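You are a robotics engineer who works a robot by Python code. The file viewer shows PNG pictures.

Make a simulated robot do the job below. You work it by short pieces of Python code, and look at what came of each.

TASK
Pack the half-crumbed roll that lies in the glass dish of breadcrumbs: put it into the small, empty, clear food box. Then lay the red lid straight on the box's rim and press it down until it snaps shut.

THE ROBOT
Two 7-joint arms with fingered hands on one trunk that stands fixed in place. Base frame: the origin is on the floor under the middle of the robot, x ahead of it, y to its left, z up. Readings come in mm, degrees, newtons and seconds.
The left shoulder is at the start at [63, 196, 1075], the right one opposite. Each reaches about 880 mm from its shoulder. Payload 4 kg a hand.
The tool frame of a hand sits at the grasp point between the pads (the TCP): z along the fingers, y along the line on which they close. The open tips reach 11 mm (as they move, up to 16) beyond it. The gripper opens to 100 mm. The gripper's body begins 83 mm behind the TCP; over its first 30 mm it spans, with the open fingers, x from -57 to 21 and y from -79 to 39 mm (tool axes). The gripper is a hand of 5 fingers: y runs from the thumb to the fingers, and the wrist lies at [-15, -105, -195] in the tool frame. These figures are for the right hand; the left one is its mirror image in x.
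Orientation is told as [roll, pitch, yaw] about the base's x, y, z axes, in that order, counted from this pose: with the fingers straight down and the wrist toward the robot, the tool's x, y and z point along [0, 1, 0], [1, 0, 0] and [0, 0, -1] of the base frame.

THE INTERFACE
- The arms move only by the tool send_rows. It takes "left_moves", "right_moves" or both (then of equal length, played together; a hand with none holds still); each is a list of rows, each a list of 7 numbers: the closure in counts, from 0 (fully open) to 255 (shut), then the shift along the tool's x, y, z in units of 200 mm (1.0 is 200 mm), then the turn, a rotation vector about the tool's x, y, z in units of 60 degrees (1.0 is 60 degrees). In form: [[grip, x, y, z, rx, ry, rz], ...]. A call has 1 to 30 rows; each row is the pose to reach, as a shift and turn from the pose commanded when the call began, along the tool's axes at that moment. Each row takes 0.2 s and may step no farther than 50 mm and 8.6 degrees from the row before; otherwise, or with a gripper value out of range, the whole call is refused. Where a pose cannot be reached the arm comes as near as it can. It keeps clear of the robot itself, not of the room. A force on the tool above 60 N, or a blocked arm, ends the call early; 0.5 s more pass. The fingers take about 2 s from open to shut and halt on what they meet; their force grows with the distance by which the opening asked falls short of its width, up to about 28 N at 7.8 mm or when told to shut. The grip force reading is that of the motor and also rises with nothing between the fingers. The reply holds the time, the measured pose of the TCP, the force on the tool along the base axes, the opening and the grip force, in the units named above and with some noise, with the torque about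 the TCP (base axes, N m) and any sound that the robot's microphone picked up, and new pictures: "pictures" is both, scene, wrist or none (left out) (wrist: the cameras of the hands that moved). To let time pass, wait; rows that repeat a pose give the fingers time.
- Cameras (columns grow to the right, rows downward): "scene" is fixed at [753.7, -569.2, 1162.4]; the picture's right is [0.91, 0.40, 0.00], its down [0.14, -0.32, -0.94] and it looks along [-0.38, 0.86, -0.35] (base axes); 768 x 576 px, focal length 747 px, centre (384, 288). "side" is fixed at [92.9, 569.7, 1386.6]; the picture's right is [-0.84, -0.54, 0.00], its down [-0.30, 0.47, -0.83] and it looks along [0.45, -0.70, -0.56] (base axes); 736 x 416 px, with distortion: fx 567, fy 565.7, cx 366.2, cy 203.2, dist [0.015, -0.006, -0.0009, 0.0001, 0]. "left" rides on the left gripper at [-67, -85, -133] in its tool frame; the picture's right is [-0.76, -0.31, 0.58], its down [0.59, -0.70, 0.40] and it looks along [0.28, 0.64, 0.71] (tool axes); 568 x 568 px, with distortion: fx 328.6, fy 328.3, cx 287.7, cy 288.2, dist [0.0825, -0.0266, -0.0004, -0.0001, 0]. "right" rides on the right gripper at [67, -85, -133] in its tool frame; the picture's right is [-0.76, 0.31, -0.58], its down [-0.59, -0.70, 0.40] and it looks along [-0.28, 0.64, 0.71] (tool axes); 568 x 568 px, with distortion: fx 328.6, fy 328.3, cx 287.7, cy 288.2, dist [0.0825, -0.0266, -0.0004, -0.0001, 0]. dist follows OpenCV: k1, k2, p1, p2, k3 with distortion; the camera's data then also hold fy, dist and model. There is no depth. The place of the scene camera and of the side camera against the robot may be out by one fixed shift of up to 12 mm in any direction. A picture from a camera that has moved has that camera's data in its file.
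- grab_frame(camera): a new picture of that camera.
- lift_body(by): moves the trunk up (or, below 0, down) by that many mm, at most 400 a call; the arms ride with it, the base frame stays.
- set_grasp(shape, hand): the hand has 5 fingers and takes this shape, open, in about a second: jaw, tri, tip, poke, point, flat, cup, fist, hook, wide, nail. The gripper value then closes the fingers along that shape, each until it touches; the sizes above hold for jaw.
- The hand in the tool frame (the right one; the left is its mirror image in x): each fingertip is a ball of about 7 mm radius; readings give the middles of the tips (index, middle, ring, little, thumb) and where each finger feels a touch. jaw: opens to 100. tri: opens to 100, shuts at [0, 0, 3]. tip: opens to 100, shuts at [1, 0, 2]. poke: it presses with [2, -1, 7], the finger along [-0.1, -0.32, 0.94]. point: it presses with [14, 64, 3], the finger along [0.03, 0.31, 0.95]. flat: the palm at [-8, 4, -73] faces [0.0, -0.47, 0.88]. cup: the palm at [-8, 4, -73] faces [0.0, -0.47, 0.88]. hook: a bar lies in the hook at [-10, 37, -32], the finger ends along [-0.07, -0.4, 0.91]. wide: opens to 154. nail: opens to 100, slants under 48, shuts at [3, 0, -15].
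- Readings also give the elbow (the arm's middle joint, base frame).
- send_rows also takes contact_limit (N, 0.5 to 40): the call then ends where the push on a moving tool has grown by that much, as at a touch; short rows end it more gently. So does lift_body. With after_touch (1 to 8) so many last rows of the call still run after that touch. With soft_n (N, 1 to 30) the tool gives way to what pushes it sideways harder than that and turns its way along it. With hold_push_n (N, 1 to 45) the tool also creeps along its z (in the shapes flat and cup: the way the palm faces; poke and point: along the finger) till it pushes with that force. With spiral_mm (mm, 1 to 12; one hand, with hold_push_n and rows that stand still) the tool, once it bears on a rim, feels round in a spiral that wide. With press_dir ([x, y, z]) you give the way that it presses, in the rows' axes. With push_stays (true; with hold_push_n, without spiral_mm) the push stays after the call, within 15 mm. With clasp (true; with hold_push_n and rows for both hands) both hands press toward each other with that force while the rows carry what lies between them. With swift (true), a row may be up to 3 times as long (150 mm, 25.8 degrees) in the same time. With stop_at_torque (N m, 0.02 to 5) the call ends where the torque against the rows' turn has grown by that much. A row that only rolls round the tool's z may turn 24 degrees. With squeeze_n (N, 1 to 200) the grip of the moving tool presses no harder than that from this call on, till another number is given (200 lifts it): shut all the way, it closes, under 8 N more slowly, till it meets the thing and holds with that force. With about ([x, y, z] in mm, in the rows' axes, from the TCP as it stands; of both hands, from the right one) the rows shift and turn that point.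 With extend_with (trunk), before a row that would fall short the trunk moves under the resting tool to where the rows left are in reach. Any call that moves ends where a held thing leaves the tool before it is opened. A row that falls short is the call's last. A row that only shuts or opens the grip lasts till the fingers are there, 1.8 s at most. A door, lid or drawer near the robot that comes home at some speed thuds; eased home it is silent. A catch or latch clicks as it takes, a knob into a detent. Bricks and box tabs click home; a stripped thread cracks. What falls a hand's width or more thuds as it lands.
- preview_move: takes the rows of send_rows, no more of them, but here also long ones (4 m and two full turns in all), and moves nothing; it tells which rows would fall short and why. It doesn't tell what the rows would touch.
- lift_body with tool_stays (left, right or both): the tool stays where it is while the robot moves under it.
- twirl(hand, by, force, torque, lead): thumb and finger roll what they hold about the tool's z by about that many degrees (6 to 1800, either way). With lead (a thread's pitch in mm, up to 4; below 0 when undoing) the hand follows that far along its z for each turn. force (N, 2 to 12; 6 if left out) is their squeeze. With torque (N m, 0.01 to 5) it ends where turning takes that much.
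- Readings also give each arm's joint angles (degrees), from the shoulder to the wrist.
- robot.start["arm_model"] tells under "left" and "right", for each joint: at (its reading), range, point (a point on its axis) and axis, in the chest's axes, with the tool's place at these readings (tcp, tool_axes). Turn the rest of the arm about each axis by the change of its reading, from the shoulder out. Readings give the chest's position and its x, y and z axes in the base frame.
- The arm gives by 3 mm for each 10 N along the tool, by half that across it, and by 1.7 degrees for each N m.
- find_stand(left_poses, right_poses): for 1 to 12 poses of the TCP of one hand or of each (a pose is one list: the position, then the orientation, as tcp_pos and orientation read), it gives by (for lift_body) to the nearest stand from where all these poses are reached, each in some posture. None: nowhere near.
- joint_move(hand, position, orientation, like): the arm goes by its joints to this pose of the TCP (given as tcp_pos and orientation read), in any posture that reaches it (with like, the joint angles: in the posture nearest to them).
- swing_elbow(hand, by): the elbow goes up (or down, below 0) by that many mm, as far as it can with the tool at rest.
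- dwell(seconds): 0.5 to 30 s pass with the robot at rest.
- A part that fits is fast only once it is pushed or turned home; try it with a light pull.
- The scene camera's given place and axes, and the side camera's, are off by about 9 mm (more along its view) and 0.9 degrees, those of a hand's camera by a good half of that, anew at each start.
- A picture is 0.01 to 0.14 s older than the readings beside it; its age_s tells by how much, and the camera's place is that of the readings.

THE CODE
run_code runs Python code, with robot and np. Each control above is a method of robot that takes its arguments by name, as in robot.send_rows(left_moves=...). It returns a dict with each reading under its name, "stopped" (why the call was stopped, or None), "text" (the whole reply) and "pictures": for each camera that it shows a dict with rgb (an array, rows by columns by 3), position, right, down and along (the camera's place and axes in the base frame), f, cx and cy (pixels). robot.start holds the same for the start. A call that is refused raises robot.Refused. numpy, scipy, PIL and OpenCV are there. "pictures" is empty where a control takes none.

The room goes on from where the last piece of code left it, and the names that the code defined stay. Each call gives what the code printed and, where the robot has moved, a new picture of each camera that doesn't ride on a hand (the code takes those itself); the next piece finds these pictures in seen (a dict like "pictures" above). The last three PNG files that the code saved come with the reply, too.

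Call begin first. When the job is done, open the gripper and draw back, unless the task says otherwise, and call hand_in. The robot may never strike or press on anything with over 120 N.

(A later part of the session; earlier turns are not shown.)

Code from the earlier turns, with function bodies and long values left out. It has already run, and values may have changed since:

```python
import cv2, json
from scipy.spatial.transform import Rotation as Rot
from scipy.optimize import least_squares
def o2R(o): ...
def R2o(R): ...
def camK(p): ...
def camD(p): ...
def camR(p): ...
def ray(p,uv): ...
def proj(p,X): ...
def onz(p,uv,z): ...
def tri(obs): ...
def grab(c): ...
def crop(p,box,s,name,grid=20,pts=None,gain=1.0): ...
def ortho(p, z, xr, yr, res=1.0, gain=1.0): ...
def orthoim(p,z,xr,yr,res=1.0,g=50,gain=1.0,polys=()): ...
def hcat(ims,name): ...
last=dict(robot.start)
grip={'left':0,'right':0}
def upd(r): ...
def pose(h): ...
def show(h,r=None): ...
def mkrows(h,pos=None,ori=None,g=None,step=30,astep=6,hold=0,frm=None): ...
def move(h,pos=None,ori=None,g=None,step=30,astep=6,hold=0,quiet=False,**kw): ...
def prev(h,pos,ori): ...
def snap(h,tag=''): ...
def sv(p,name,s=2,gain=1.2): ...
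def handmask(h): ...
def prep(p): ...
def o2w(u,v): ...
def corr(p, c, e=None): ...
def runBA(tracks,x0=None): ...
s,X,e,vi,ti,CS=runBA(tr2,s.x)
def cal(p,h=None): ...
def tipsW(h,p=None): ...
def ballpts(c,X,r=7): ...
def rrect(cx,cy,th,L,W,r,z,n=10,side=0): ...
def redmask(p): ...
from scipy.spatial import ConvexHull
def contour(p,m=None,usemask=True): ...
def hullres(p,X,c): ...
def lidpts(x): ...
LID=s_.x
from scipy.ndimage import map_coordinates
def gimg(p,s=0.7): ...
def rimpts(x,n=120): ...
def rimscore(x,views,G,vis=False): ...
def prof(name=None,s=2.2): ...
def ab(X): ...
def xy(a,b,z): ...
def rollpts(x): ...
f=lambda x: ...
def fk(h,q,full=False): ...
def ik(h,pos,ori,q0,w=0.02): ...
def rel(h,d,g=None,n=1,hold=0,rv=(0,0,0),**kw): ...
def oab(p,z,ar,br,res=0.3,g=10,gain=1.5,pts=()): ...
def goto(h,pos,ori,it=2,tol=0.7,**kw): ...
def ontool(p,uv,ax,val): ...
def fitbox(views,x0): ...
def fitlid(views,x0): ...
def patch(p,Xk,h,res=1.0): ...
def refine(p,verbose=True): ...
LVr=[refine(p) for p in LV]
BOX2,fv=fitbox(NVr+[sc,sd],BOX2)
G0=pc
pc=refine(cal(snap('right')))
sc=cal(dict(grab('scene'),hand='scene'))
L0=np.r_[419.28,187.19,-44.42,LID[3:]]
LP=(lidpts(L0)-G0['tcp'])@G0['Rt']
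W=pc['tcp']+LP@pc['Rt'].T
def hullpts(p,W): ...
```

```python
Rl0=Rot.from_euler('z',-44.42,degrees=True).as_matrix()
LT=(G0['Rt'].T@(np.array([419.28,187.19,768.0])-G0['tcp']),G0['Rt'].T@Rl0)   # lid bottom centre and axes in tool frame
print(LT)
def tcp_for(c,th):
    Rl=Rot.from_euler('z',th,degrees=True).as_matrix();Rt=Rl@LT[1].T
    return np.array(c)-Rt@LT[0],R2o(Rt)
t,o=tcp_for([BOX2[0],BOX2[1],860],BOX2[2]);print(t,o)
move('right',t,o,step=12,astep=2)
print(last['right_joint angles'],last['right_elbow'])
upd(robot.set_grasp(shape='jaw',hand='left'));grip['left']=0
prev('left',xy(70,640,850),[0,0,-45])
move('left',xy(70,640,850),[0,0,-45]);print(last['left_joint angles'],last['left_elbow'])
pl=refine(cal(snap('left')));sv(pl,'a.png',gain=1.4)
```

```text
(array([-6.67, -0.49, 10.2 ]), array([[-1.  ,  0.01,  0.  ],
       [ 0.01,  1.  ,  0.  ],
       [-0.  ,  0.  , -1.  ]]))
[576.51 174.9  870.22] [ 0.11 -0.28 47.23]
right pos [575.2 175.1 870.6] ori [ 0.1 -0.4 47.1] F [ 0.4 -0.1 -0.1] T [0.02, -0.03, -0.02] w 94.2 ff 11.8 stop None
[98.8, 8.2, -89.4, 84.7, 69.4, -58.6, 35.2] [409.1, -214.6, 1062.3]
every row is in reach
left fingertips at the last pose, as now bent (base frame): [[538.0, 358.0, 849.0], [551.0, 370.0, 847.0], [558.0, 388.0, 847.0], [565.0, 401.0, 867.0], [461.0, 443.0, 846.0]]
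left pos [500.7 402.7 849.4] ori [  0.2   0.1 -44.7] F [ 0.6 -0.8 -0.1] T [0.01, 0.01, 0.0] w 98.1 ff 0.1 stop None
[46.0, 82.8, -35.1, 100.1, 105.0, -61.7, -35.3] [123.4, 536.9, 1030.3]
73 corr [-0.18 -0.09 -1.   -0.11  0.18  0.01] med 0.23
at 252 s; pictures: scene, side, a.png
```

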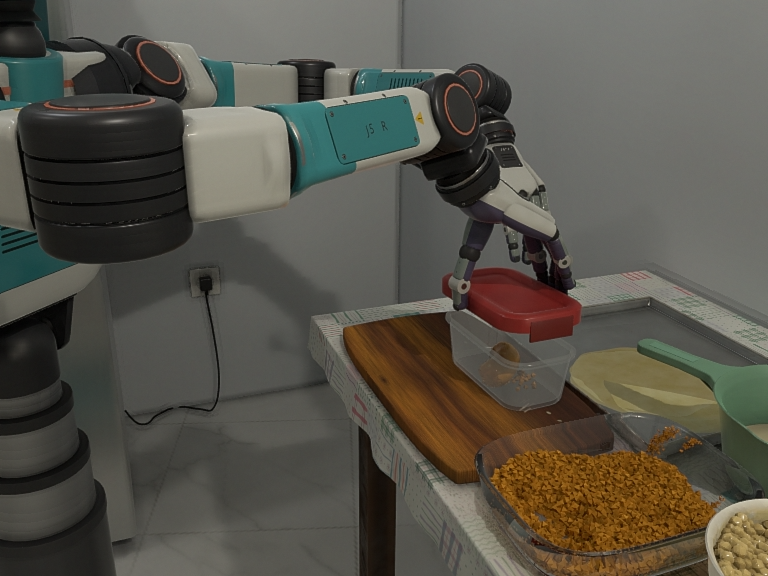

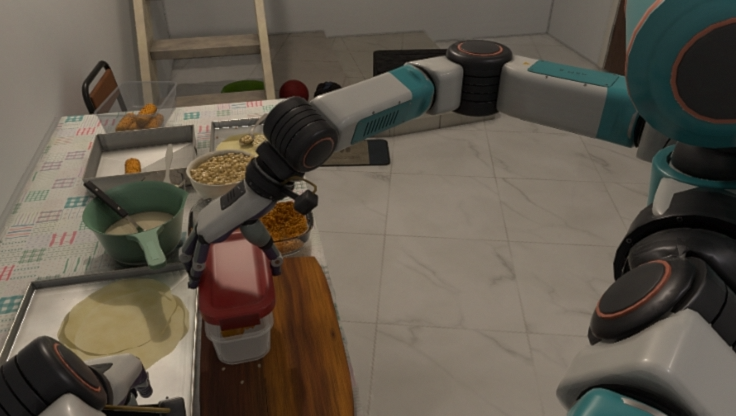

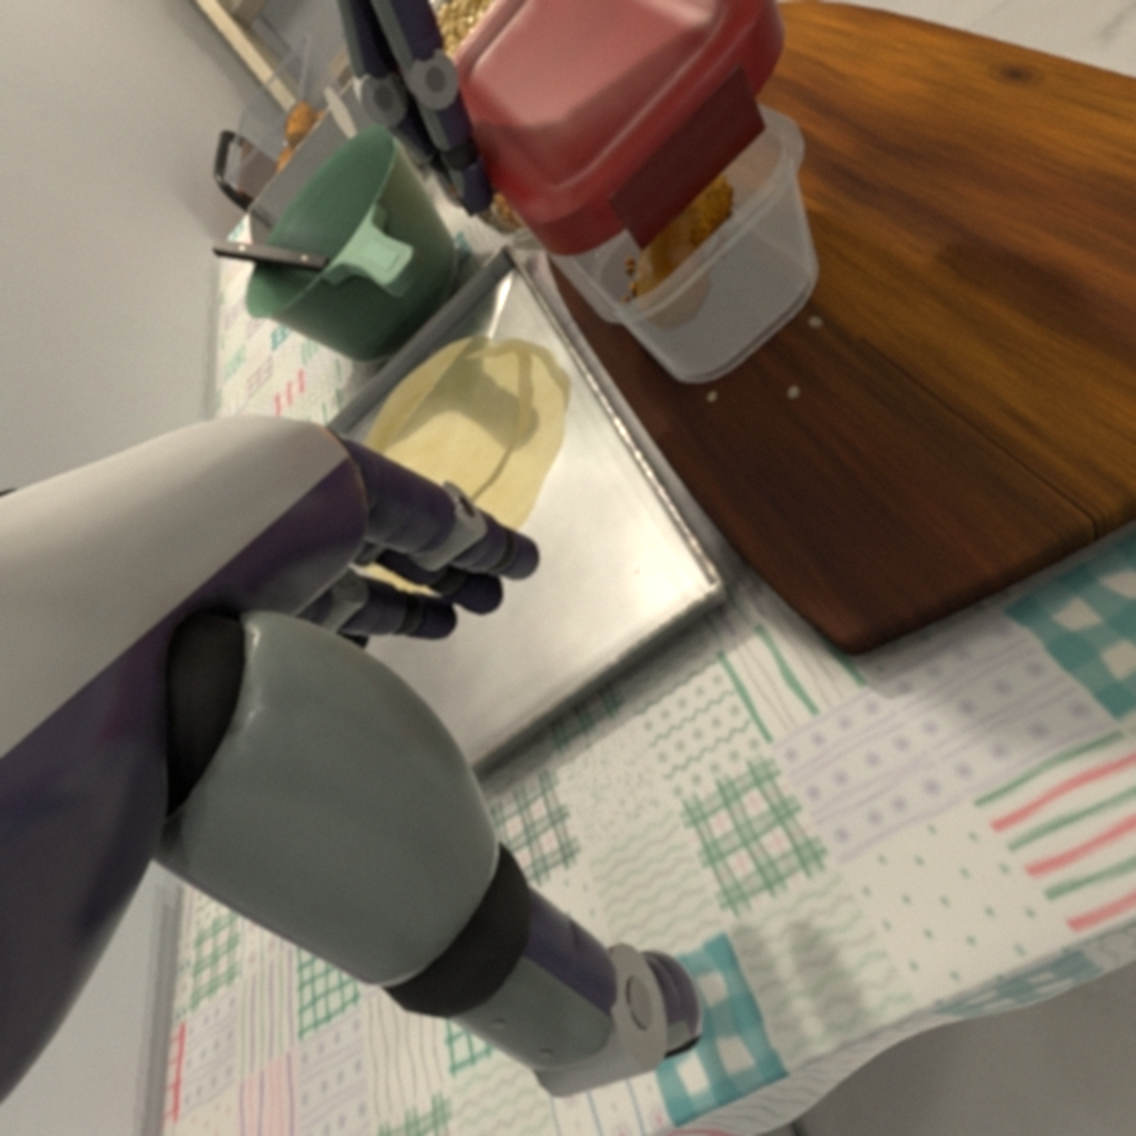

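```python
move('left',xy(80,600,890),[0,-12,-52])
t,o=tcp_for([BOX2[0],BOX2[1],841],BOX2[2]);goto('right',t,o,step=5)
def lidlocal(sh,n=160):
    L_,W_,r,h,e=sh
    return np.array([rrect(0,0,0,L_,W_,r,0,side=n)]+[rrect(0,0,0,L_-2*e*(1-np.cos(a)),W_-2*e*(1-np.cos(a)),r-e*(1-np.cos(a)),h-e+e*np.sin(a),side=n) for a in (0,.4,.8,1.2,1.57)])
def lidworld(ps,sh):
    R=Rot.from_euler('xyz',ps[3:6],degrees=True).as_matrix();return lidlocal(sh).reshape(-1,3)@R.T+ps[:3]
def edges(p,ps,sh,rng=5):
    W=lidworld(ps,sh);uv=proj(p,W);h=uv[ConvexHull(uv).vertices];Q=np.r_[h,h[:1]];s_=np.r_[0,np.cumsum(np.linalg.norm(np.diff(Q,axis=0),axis=1))];t=np.arange(0,s_[-1],2.5)
    P=np.c_[np.interp(t,s_,Q[:,0]),np.interp(t,s_,Q[:,1])]
    T=np.roll(P,-1,0)-np.roll(P,1,0);N=np.c_[T[:,1],-T[:,0]];N/=np.linalg.norm(N,axis=1)[:,None];N*=np.sign(((P-P.mean(0))*N).sum(1))[:,None]
    a=cv2.GaussianBlur(p['rgb'].astype(np.float32),(0,0),.6);C=(a[...,0]-a[...,1])-1.0*(a[...,1]-a[...,2])
    loc=lidlocal(sh).reshape(-1,3);ss=np.arange(-rng-2,rng+2.01,.25);out=[]
    Hh,Ww=C.shape
    for q,n in zip(P,N):
        k=np.argmin(np.linalg.norm(uv-q,axis=1))
        if abs(loc[k,0])>70 and abs(loc[k,1])<31 and loc[k,2]<11: continue
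        l=q+ss[:,None]*n
        if l.min()<1 or l[:,0].max()>Ww-2 or l[:,1].max()>Hh-2: continue
        if p['hand'] in('left','right') and not handmask(p['hand'])[int(q[1]),int(q[0])]: continue
        c=map_coordinates(C,[l[:,1],l[:,0]],order=1)
        d=c[:-8]-c[8:];i=np.argmax(d)
        if i<3 or i>len(d)-4 or d[i]<12: continue
        w=np.clip(d-0.5*d[i],0,None)*(abs(np.arange(len(d))-i)<8);s0=(w*ss[4:-4]).sum()/w.sum()
        out.append(q+s0*n)
    return np.array(out)
def fit6(views,ps,sh,fitshape=False,w=None):
    ps=np.array(ps,float);sh=np.array(sh,float);w=w or [1]*len(views)
    for rng in (6,3):
        E=[edges(p,ps,sh,rng) for p in views]
        def f(x):
            W=lidworld(x[:6],x[6:] if fitshape else sh)
            return np.concatenate([(hullres(p,W,e)-.5)*w_ for p,e,w_ in zip(views,E,w) if len(e)])
        s=least_squares(f,np.r_[ps,sh] if fitshape else ps,loss='cauchy',f_scale=.4,diff_step=None);ps=s.x[:6]
        if fitshape: sh=s.x[6:]
    return ps,sh,E,np.median(abs(s.fun))
ps0,SH,E,m=fit6([CS[j] for j in (2,3,5,6,13,14,15,16,17)]+LVr,[418.8,187,768.5,0,0,-44.8],[169.4,96.9,30,14.5,2],True);print(ps0,SH,m)
def look():
    pr=refine(cal(snap('right')));pl=refine(cal(snap('left')))
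    sc=cal(dict(grab('scene'),hand='scene'));sd=cal(dict(grab('side'),hand='side'))
    return [pr,pl,sc,sd]
vs=look()
ps,_,E,m=fit6(vs,[BOX2[0],BOX2[1],841.5,0,0,BOX2[2]],SH,w=[1,1,.6,.4]);print(ps,ab(ps[:3]),m,[len(e) for e in E])
def overlay(vs,ps,name='a.png'):
    ims=[]
    for p in vs:
        h=hullpts(p,lidworld(ps,SH));rm=proj(p,rrect(*BOX2[:6],825.5,side=70));al=np.r_[h,rm]
        bx=np.r_[np.maximum(al.min(0)-20,0),np.minimum(al.max(0)+[20,45],p['rgb'].shape[1::-1])].astype(int)
        ims.append(crop(p,tuple(int(v) for v in bx),760/(bx[2]-bx[0]),name,pts=al,gain=1.5))
    hcat(ims[:2],'a.png');hcat(ims[2:],'b.png')
overlay(vs,ps)
```

```text
left pos [481.4 367.6 889.5] ori [ -0.2 -12.1 -52.4] F [0.8 0.7 0.8] T [-0.03, 0.0, -0.02] w 98.1 ff 0.0 stop None
right pos [575.1 175.1 852.1] ori [ 0.2  0.1 47.5] F [-0.2 -0.9  0. ] T [0.04, 0.03, -0.02] w 93.9 ff 11.9 stop None
  ab [282.84 530.47 852.1 ]
[419.39 186.68 768.34  -0.02   0.04 -44.84] [169.53  96.87  29.3   14.97   1.19] 0.1496236763381944
142 corr [-0.61  0.25 -0.15 -0.04 -0.04 -0.06] med 0.13
47 corr [-0.57 -0.21 -0.74 -0.12 -0.04  0.07] med 0.33
[579.73 166.42 842.34  -0.35  -2.35 -42.71] [292.25 527.61 842.34] 0.19017684882578578 [248, 66, 97, 48]
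at 258 s; pictures: scene, side, a.png, b.png
```

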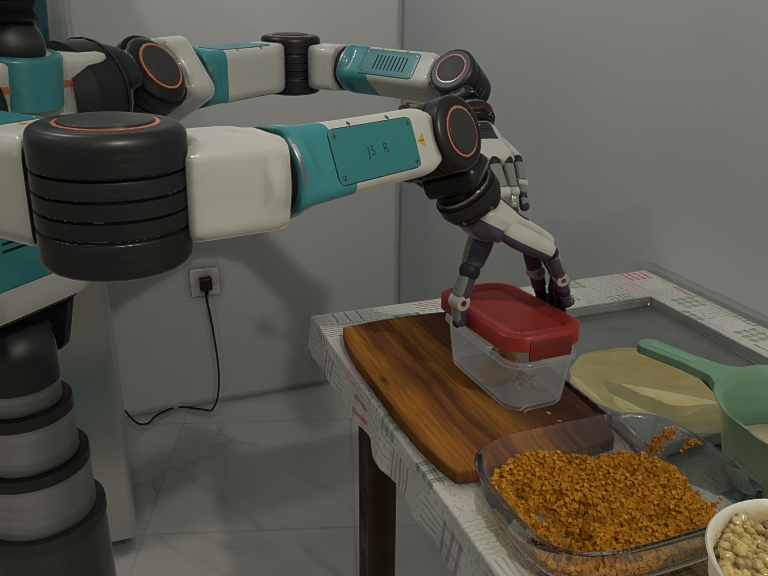

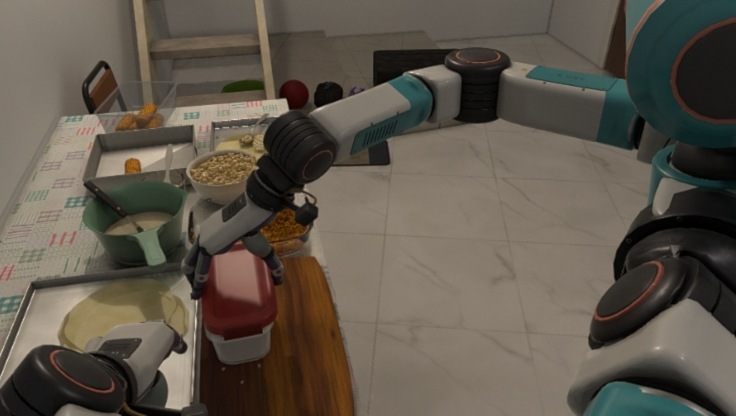

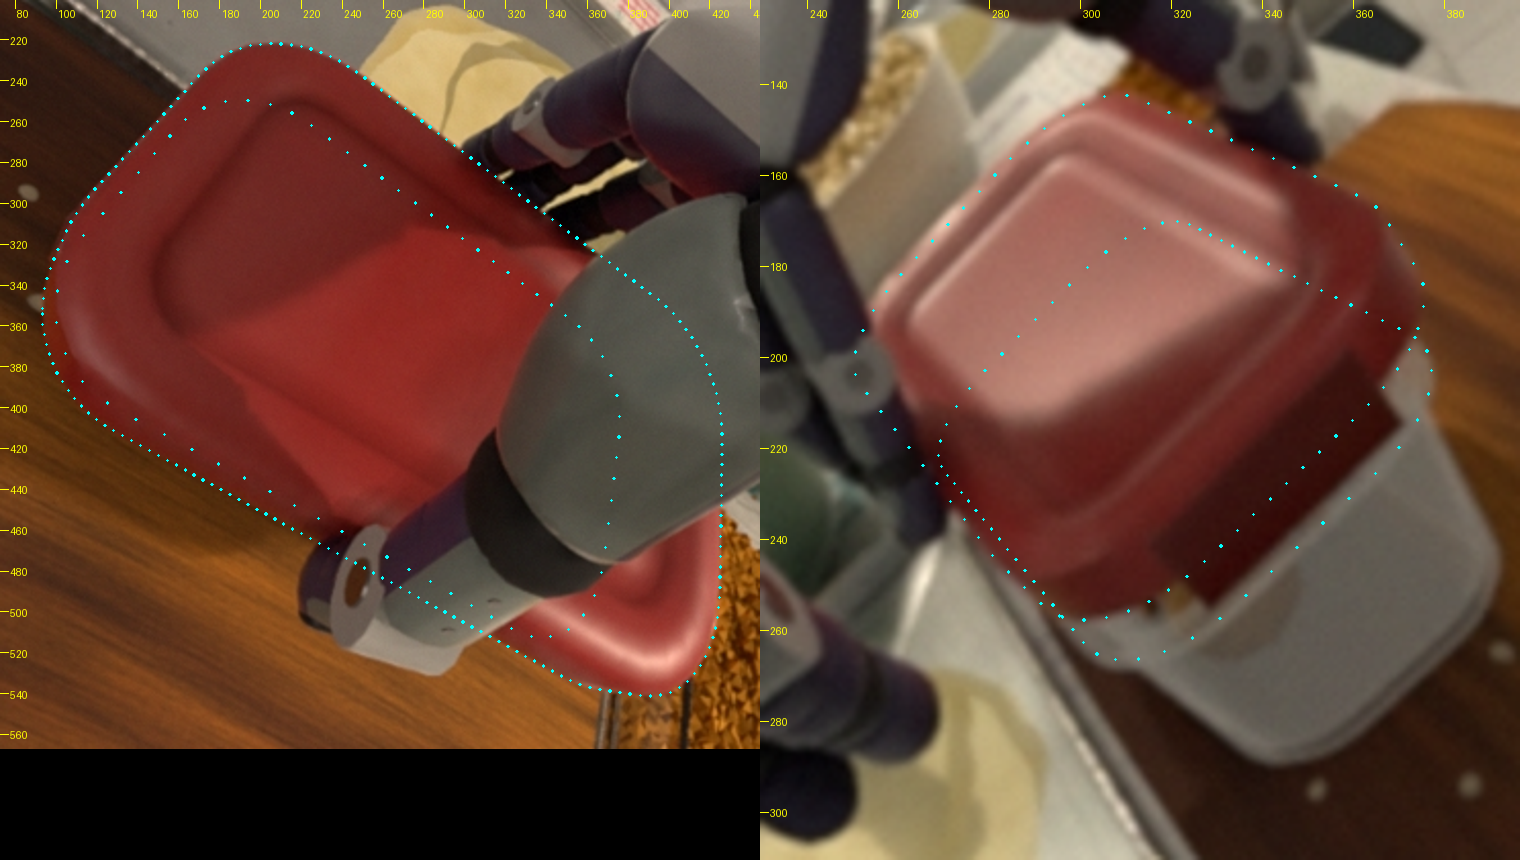

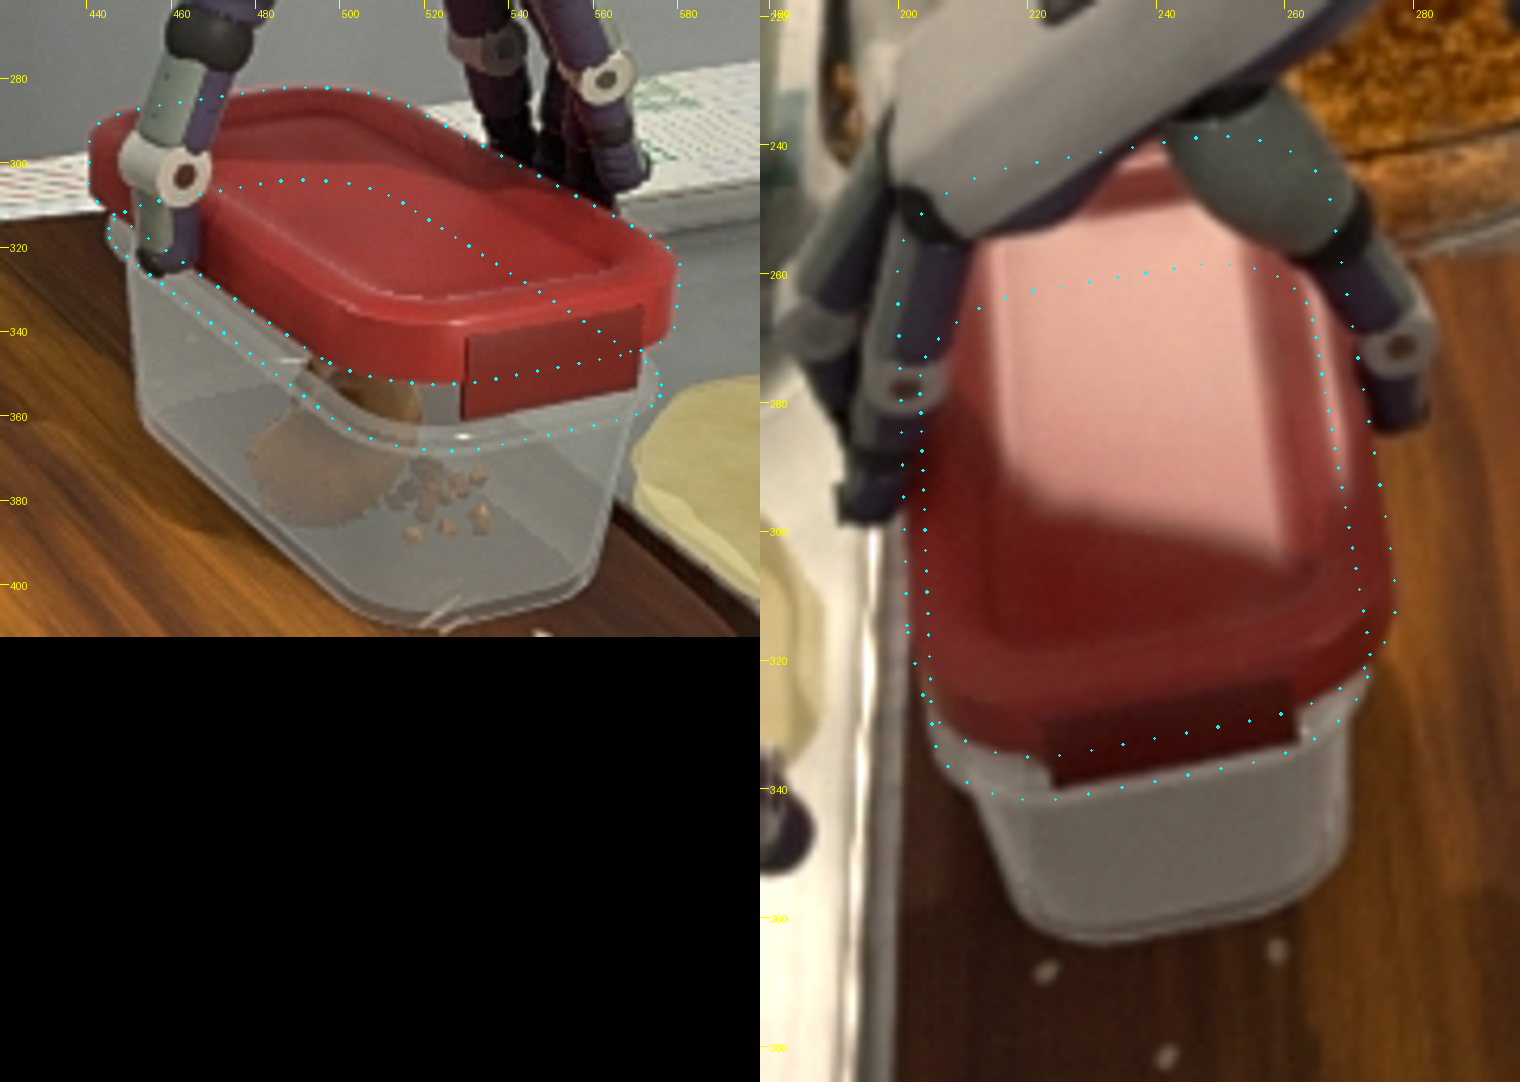

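```python
def correct(ps,z,th=None,c=None):
    th=-42.45 if th is None else th
    c=np.array([BOX2[0],BOX2[1],z]) if c is None else c
    Rl=Rot.from_euler('xyz',ps[3:6],degrees=True);dR=Rot.from_euler('z',th,degrees=True)*Rl.inv()
    t=vs[0]['tcp'];d=c+dR.apply(t-ps[:3])-t
    print('shift ab',ab(d),'rot',dR.as_rotvec(degrees=True))
    return rel('right',d,rv=dR.as_rotvec(degrees=True),n=4,hold=2)
correct(ps,840)
vs=look()
ps,_,E,m=fit6(vs,[BOX2[0],BOX2[1],840,0,0,BOX2[2]],SH,w=[1,1,.6,.4]);print(ps,ab(ps[:3]),m,[len(e) for e in E])
for sub in ([0],[0,1],[0,2],[1,2,3]):
    q=fit6([vs[i] for i in sub],ps,SH)[0];print(sub,ab(q[:3]),q[3:])
overlay(vs,ps)
```

```text
shift ab [-1.22  3.45 -1.92] rot [1.84 1.49 0.26]
right pos [577.6 177.3 848.8] ori [ 2.3 -0.3 47.6] F [ 0.2  0.  -0.6] T [-0.01, 0.02, 0.0] w 93.9 ff 12.3 stop None
    right_touch: [[6.6, 47.0, -5.7], [-11.1, 46.6, 3.5], [-27.7, 47.2, -5.0], -, [-0.2, -52.0, 2.1]]
    right joints allow a turn about the tool's z of: [100.0, -80.0]
153 corr [-0.22 -0.38 -0.08  0.01  0.02 -0.15] med 0.12
48 corr [-0.58 -0.1  -0.77 -0.16 -0.05  0.06] med 0.33
[581.4  170.14 840.16  -0.01  -0.67 -42.82] [290.8  531.41 840.16] 0.17472110778661332 [245, 57, 100, 43]
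[0] [290.79 531.53 840.  ] [  0.37  -0.94 -42.89]
[0, 1] [290.8  531.43 840.15] [  0.02  -0.71 -42.82]
[0, 2] [290.8  531.44 840.11] [  0.08  -0.7  -42.83]
[1, 2, 3] [291.13 531.07 840.4 ] [ -0.03  -0.71 -43.38]
at 260 s; pictures: scene, side, a.png, b.png
```

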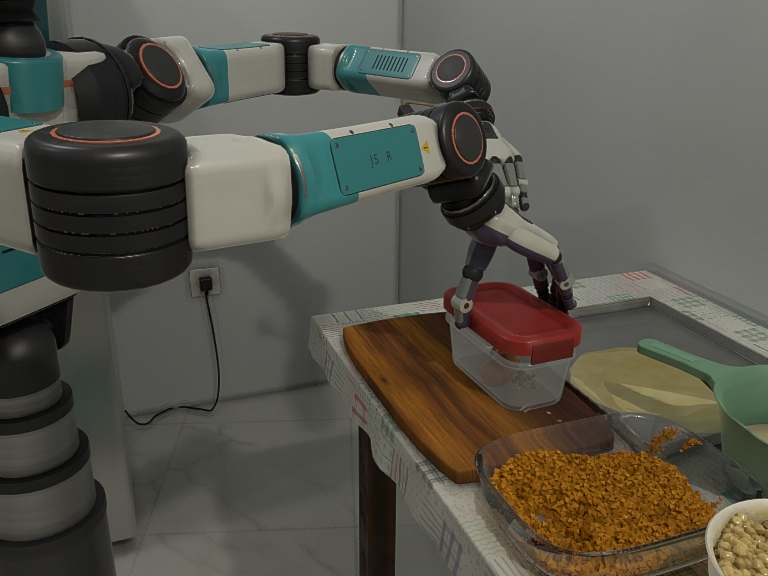

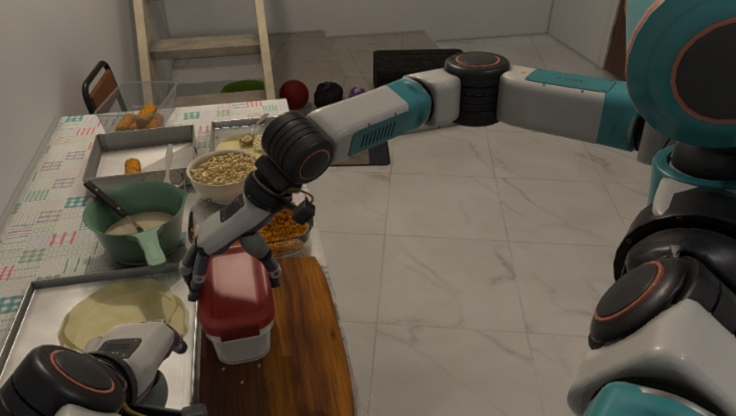

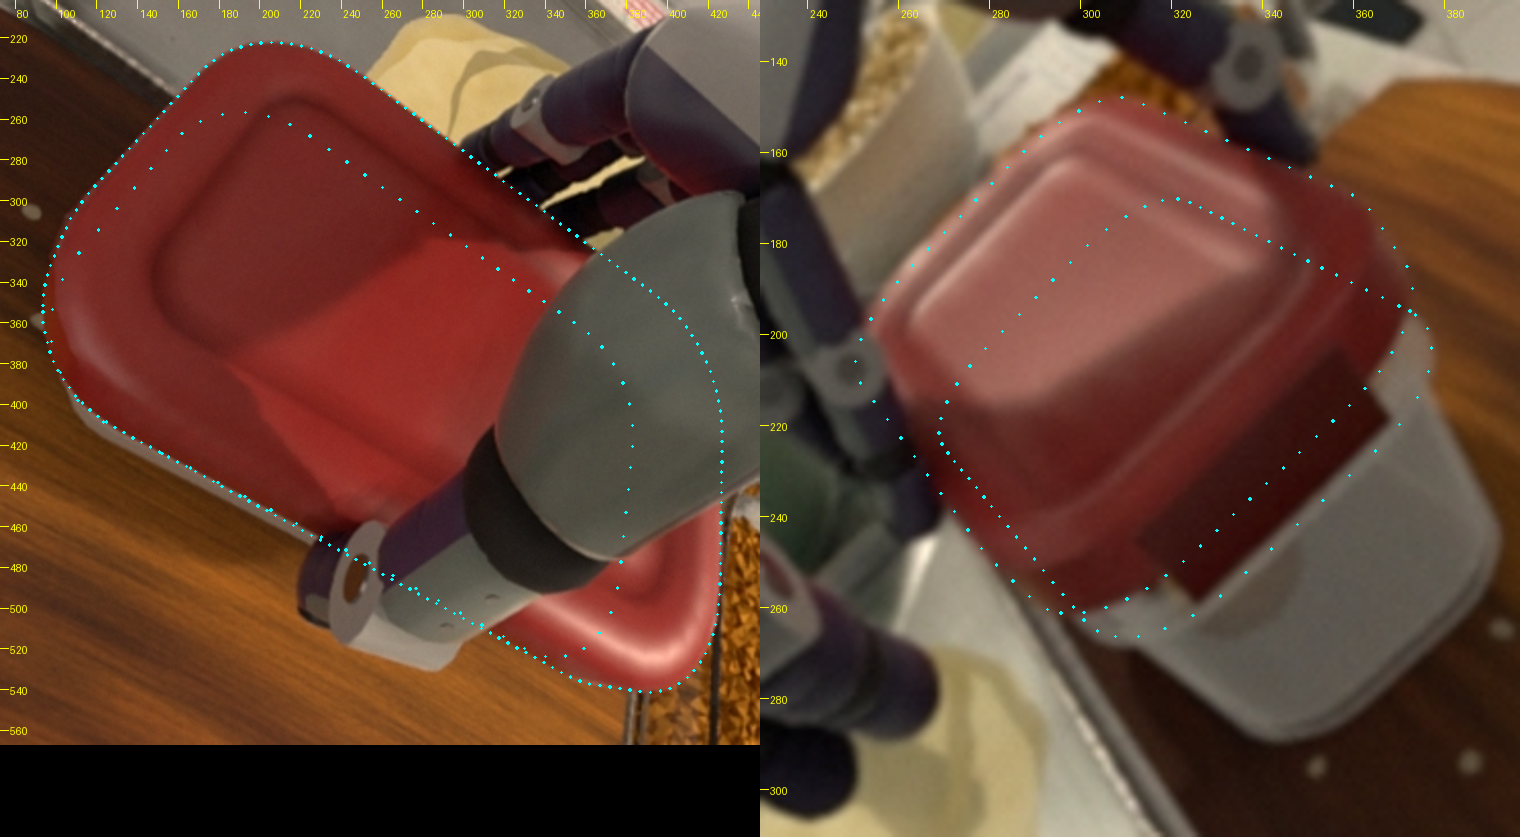

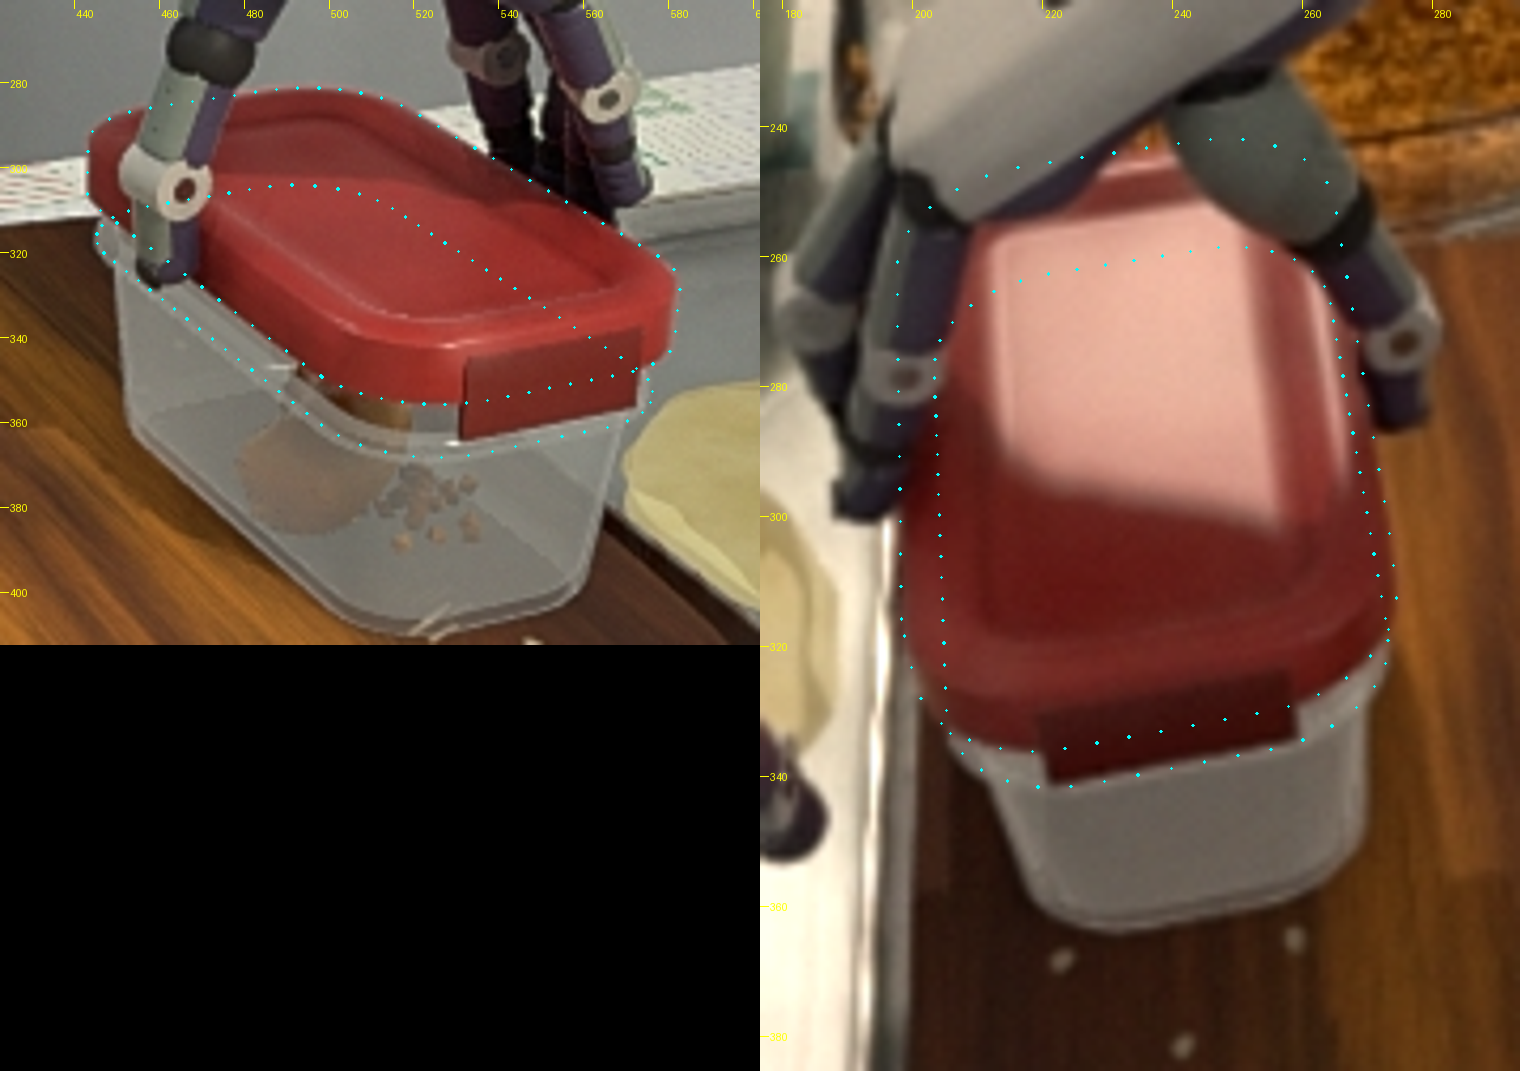

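```python
correct(ps,830.5)
vs=look()
ps,_,E,m=fit6(vs,[BOX2[0],BOX2[1],830.5,0,0,BOX2[2]],SH,w=[1,1,.6,.4]);print(ps,ab(ps[:3]),m)
if np.linalg.norm(ps[:2]-BOX2[:2])>0.6 or abs(ps[3:5]).max()>0.5:
    correct(ps,830)
    vs=look()
    ps,_,E,m=fit6(vs,[BOX2[0],BOX2[1],830.5,0,0,BOX2[2]],SH,w=[1,1,.6,.4]);print(ps,ab(ps[:3]),m)
r=rel('right',[0,0,-15],n=20,contact_limit=2.5)
vs=look();show('right')
ps,_,E,m=fit6(vs,np.r_[ps[:2],vs[0]['tcp'][2]-9,ps[3:]],SH,w=[1,1,.6,.4]);print(ps,ab(ps[:3]),m)
overlay(vs,ps)
```

```text
shift ab [-0.07 -0.31 -9.57] rot [0.46 0.48 0.37]
right pos [576.3 177.2 838.6] ori [ 3.4 -0.4 48. ] F [ 0.8 -0.7 -0.3] T [0.05, -0.01, -0.02] w 93.9 ff 12.4 stop None
    right_touch: [[6.1, 46.7, -6.6], [-10.7, 47.5, 3.0], [-28.1, 47.4, -4.7], -, [0.0, -50.7, 2.2]]
    right joints allow a turn about the tool's z of: [100.0, -70.0]
148 corr [-0.7  -0.15 -1.03  0.05  0.06 -0.04] med 0.11
49 corr [-0.58 -0.25 -0.54 -0.07  0.    0.05] med 0.32
[580.94 170.74 830.24  -0.03   0.23 -42.46] [290.06 531.52 830.24] 0.16335219018244518
shift ab [ 0.56 -0.38 -0.27] rot [-0.13 -0.19  0.01]
right pos [577.3 175.7 840.3] ori [ 3.4 -0.4 48. ] F [ 0.4  0.3 -0.4] T [0.0, 0.0, 0.04] w 95.1 ff 12.2 stop None
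    right_touch: [[5.6, 47.3, -6.0], [-11.2, 46.7, 3.0], [-28.0, 47.1, -4.9], -, [0.6, -49.7, 2.3]]
    right joints allow a turn about the tool's z of: [100.0, -80.0]
147 corr [-1.31  0.1   0.82  0.    0.05 -0.03] med 0.12
49 corr [-0.58 -0.27 -0.63 -0.08 -0.01  0.05] med 0.28
[581.34 169.8  830.74  -0.13   0.65 -42.74] [291.   531.13 830.74] 0.1920988730368336
right pos [577.3 177.8 827.4] ori [ 3.4 -0.4 47.9] F [-1.1 -0.3  1.2] T [-0.01, -0.04, -0.03] w 95.2 ff 12.0 stop stopped in row 19 (right hand): the force on the tool changed by as much as was asked; the commanded pose now lies on the row's line, as far along as the tool got
    right_touch: [[5.6, 48.0, -4.9], [-11.5, 47.6, 3.1], [-28.2, 46.4, -5.6], -, [0.3, -49.7, 1.7]]
    right joints allow a turn about the tool's z of: [100.0, -70.0]
    stopped in row 19 (right hand): the force on the tool changed by as much as was asked; the commanded pose now lies on the row's line, as far along as the tool got
132 corr [-0.37  0.16 -0.18  0.05 -0.   -0.06] med 0.11
50 corr [-0.66 -0.11 -0.66 -0.14 -0.04  0.06] med 0.33
right pos [576.8 177.6 827.3] ori [ 3.4 -0.4 47.9] F [0.4 0.4 2. ] T [0.0, -0.09, 0.02] w 95.2 ff 11.9 stop None
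[581.89 170.36 819.     0.15  -0.11 -42.45] [290.99 531.92 819.  ] 0.16397890734623388
at 270 s; pictures: scene, side, a.png, b.png
```

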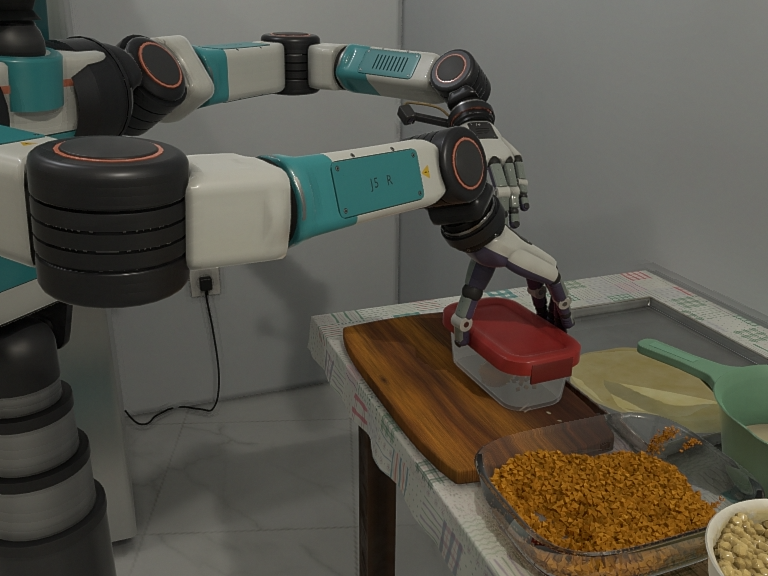

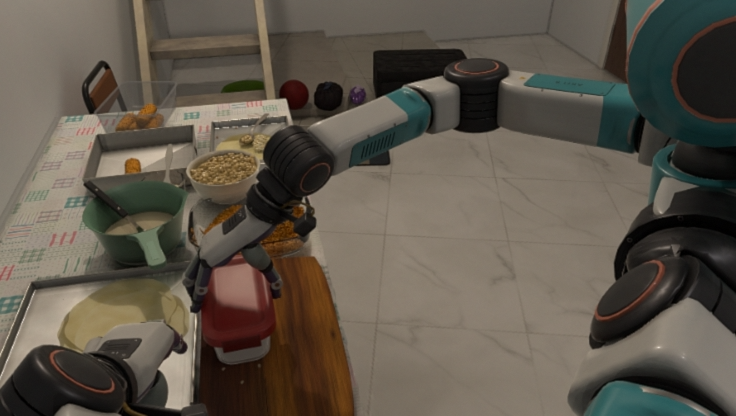

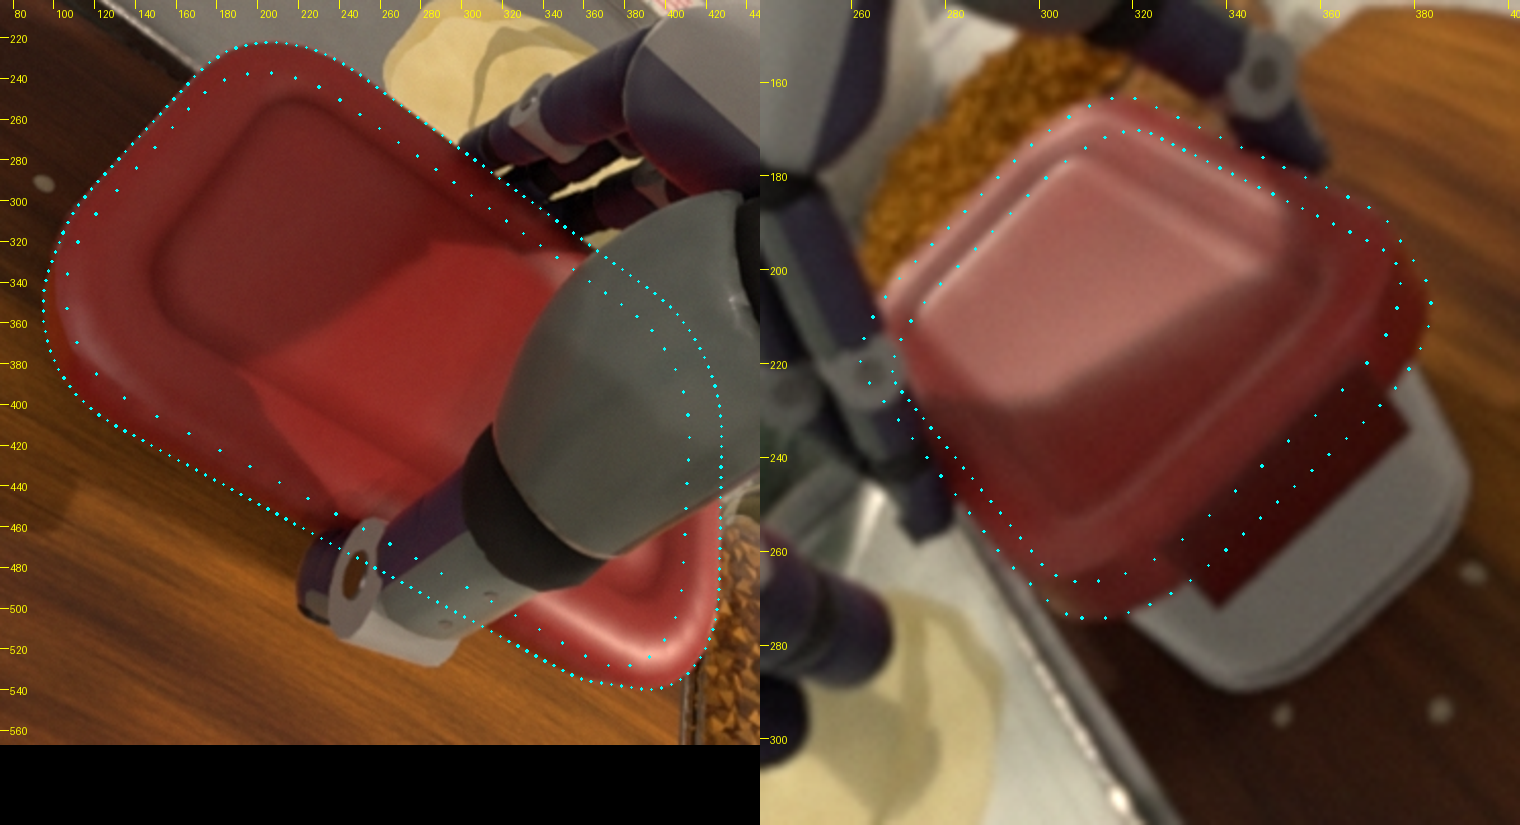

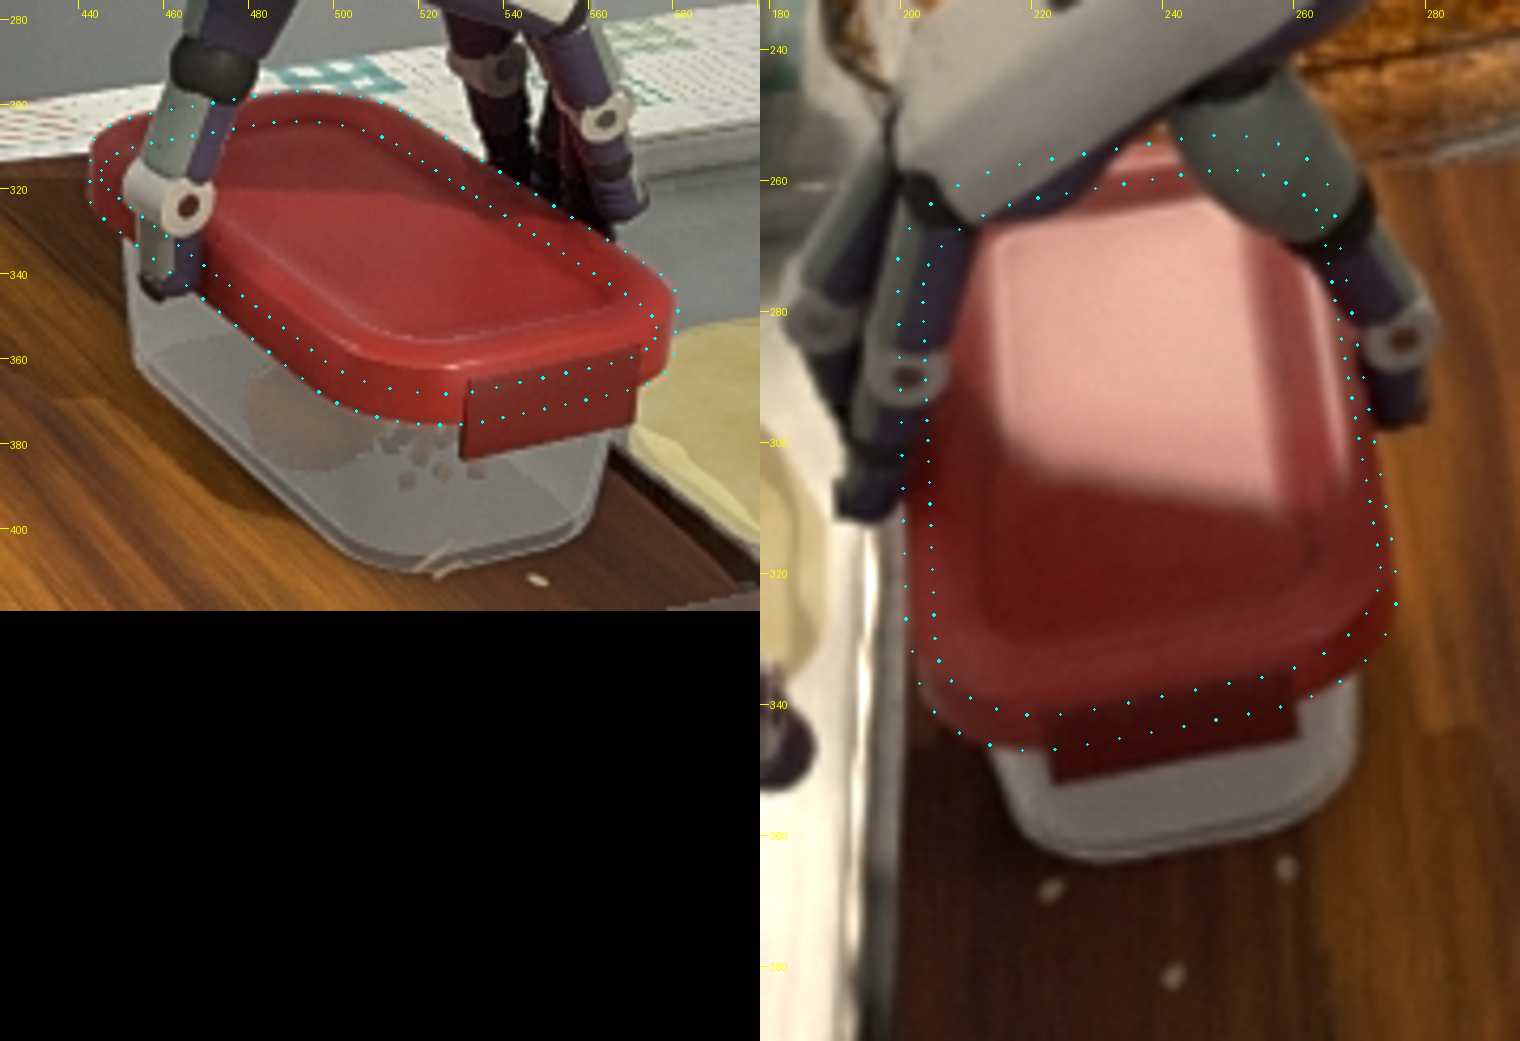

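```python
rel('right',[0,0,0],g=68,hold=2)
rel('right',[0,0,50],n=6)
move('right',xy(291,531.5,890),[0,0,47.5])
vs=look()
ps1,_,E,m=fit6(vs,ps,SH,w=[1,1,.6,.4]);print(ps1,ab(ps1[:3]),m)
overlay(vs,ps1)
upd(robot.set_grasp(shape='jaw',hand='right'));grip['right']=0
rel('right',[0,0,0],g=255,hold=3,squeeze_n=200);print(last['right_fingertips'])
```

```text
right pos [576.8 177.1 827.9] ori [ 3.4 -0.4 47.9] F [ 0.3  1.  -0.9] T [0.02, -0.01, 0.01] w 112.5 ff 0.1 stop None
    right joints allow a turn about the tool's z of: [100.0, -70.0]
    heard: snap
right pos [578.1 177.3 876.4] ori [ 3.4 -0.4 47.9] F [ 0.   0.3 -0.7] T [-0.02, 0.01, 0.04] w 112.5 ff 0.0 stop None
    right joints allow a turn about the tool's z of: [100.0, -80.0]
right pos [581.5 168.5 890.3] ori [-0.3  0.  47.5] F [ 0.2 -0.6 -0.3] T [0.0, 0.03, 0.0] w 112.5 ff 0.0 stop None
137 corr [-0.42  0.75 -0.92  0.01  0.   -0.07] med 0.11
43 corr [-0.64 -0.2  -0.66 -0.11 -0.03  0.06] med 0.31
[581.37 170.43 819.19  -0.18  -0.09 -42.41] [290.58 531.6  819.19] 0.14433845305360044
right pos [581.4 168.4 890.5] ori [-0.3 -0.1 47.4] F [ 0.4 -1.  -0.3] T [-0.02, 0.01, 0.03] w 0.0 ff 28.4 stop None
    right joints allow a turn about the tool's z of: [100.0, -80.0]
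[[5.3, 8.0, 2.1], [-11.1, 2.4, 2.4], [-27.8, 3.2, 0.8], [-42.9, 5.3, -12.4], [-1.1, -0.2, 1.0]]
at 281 s; pictures: scene, side, a.png, b.png
```

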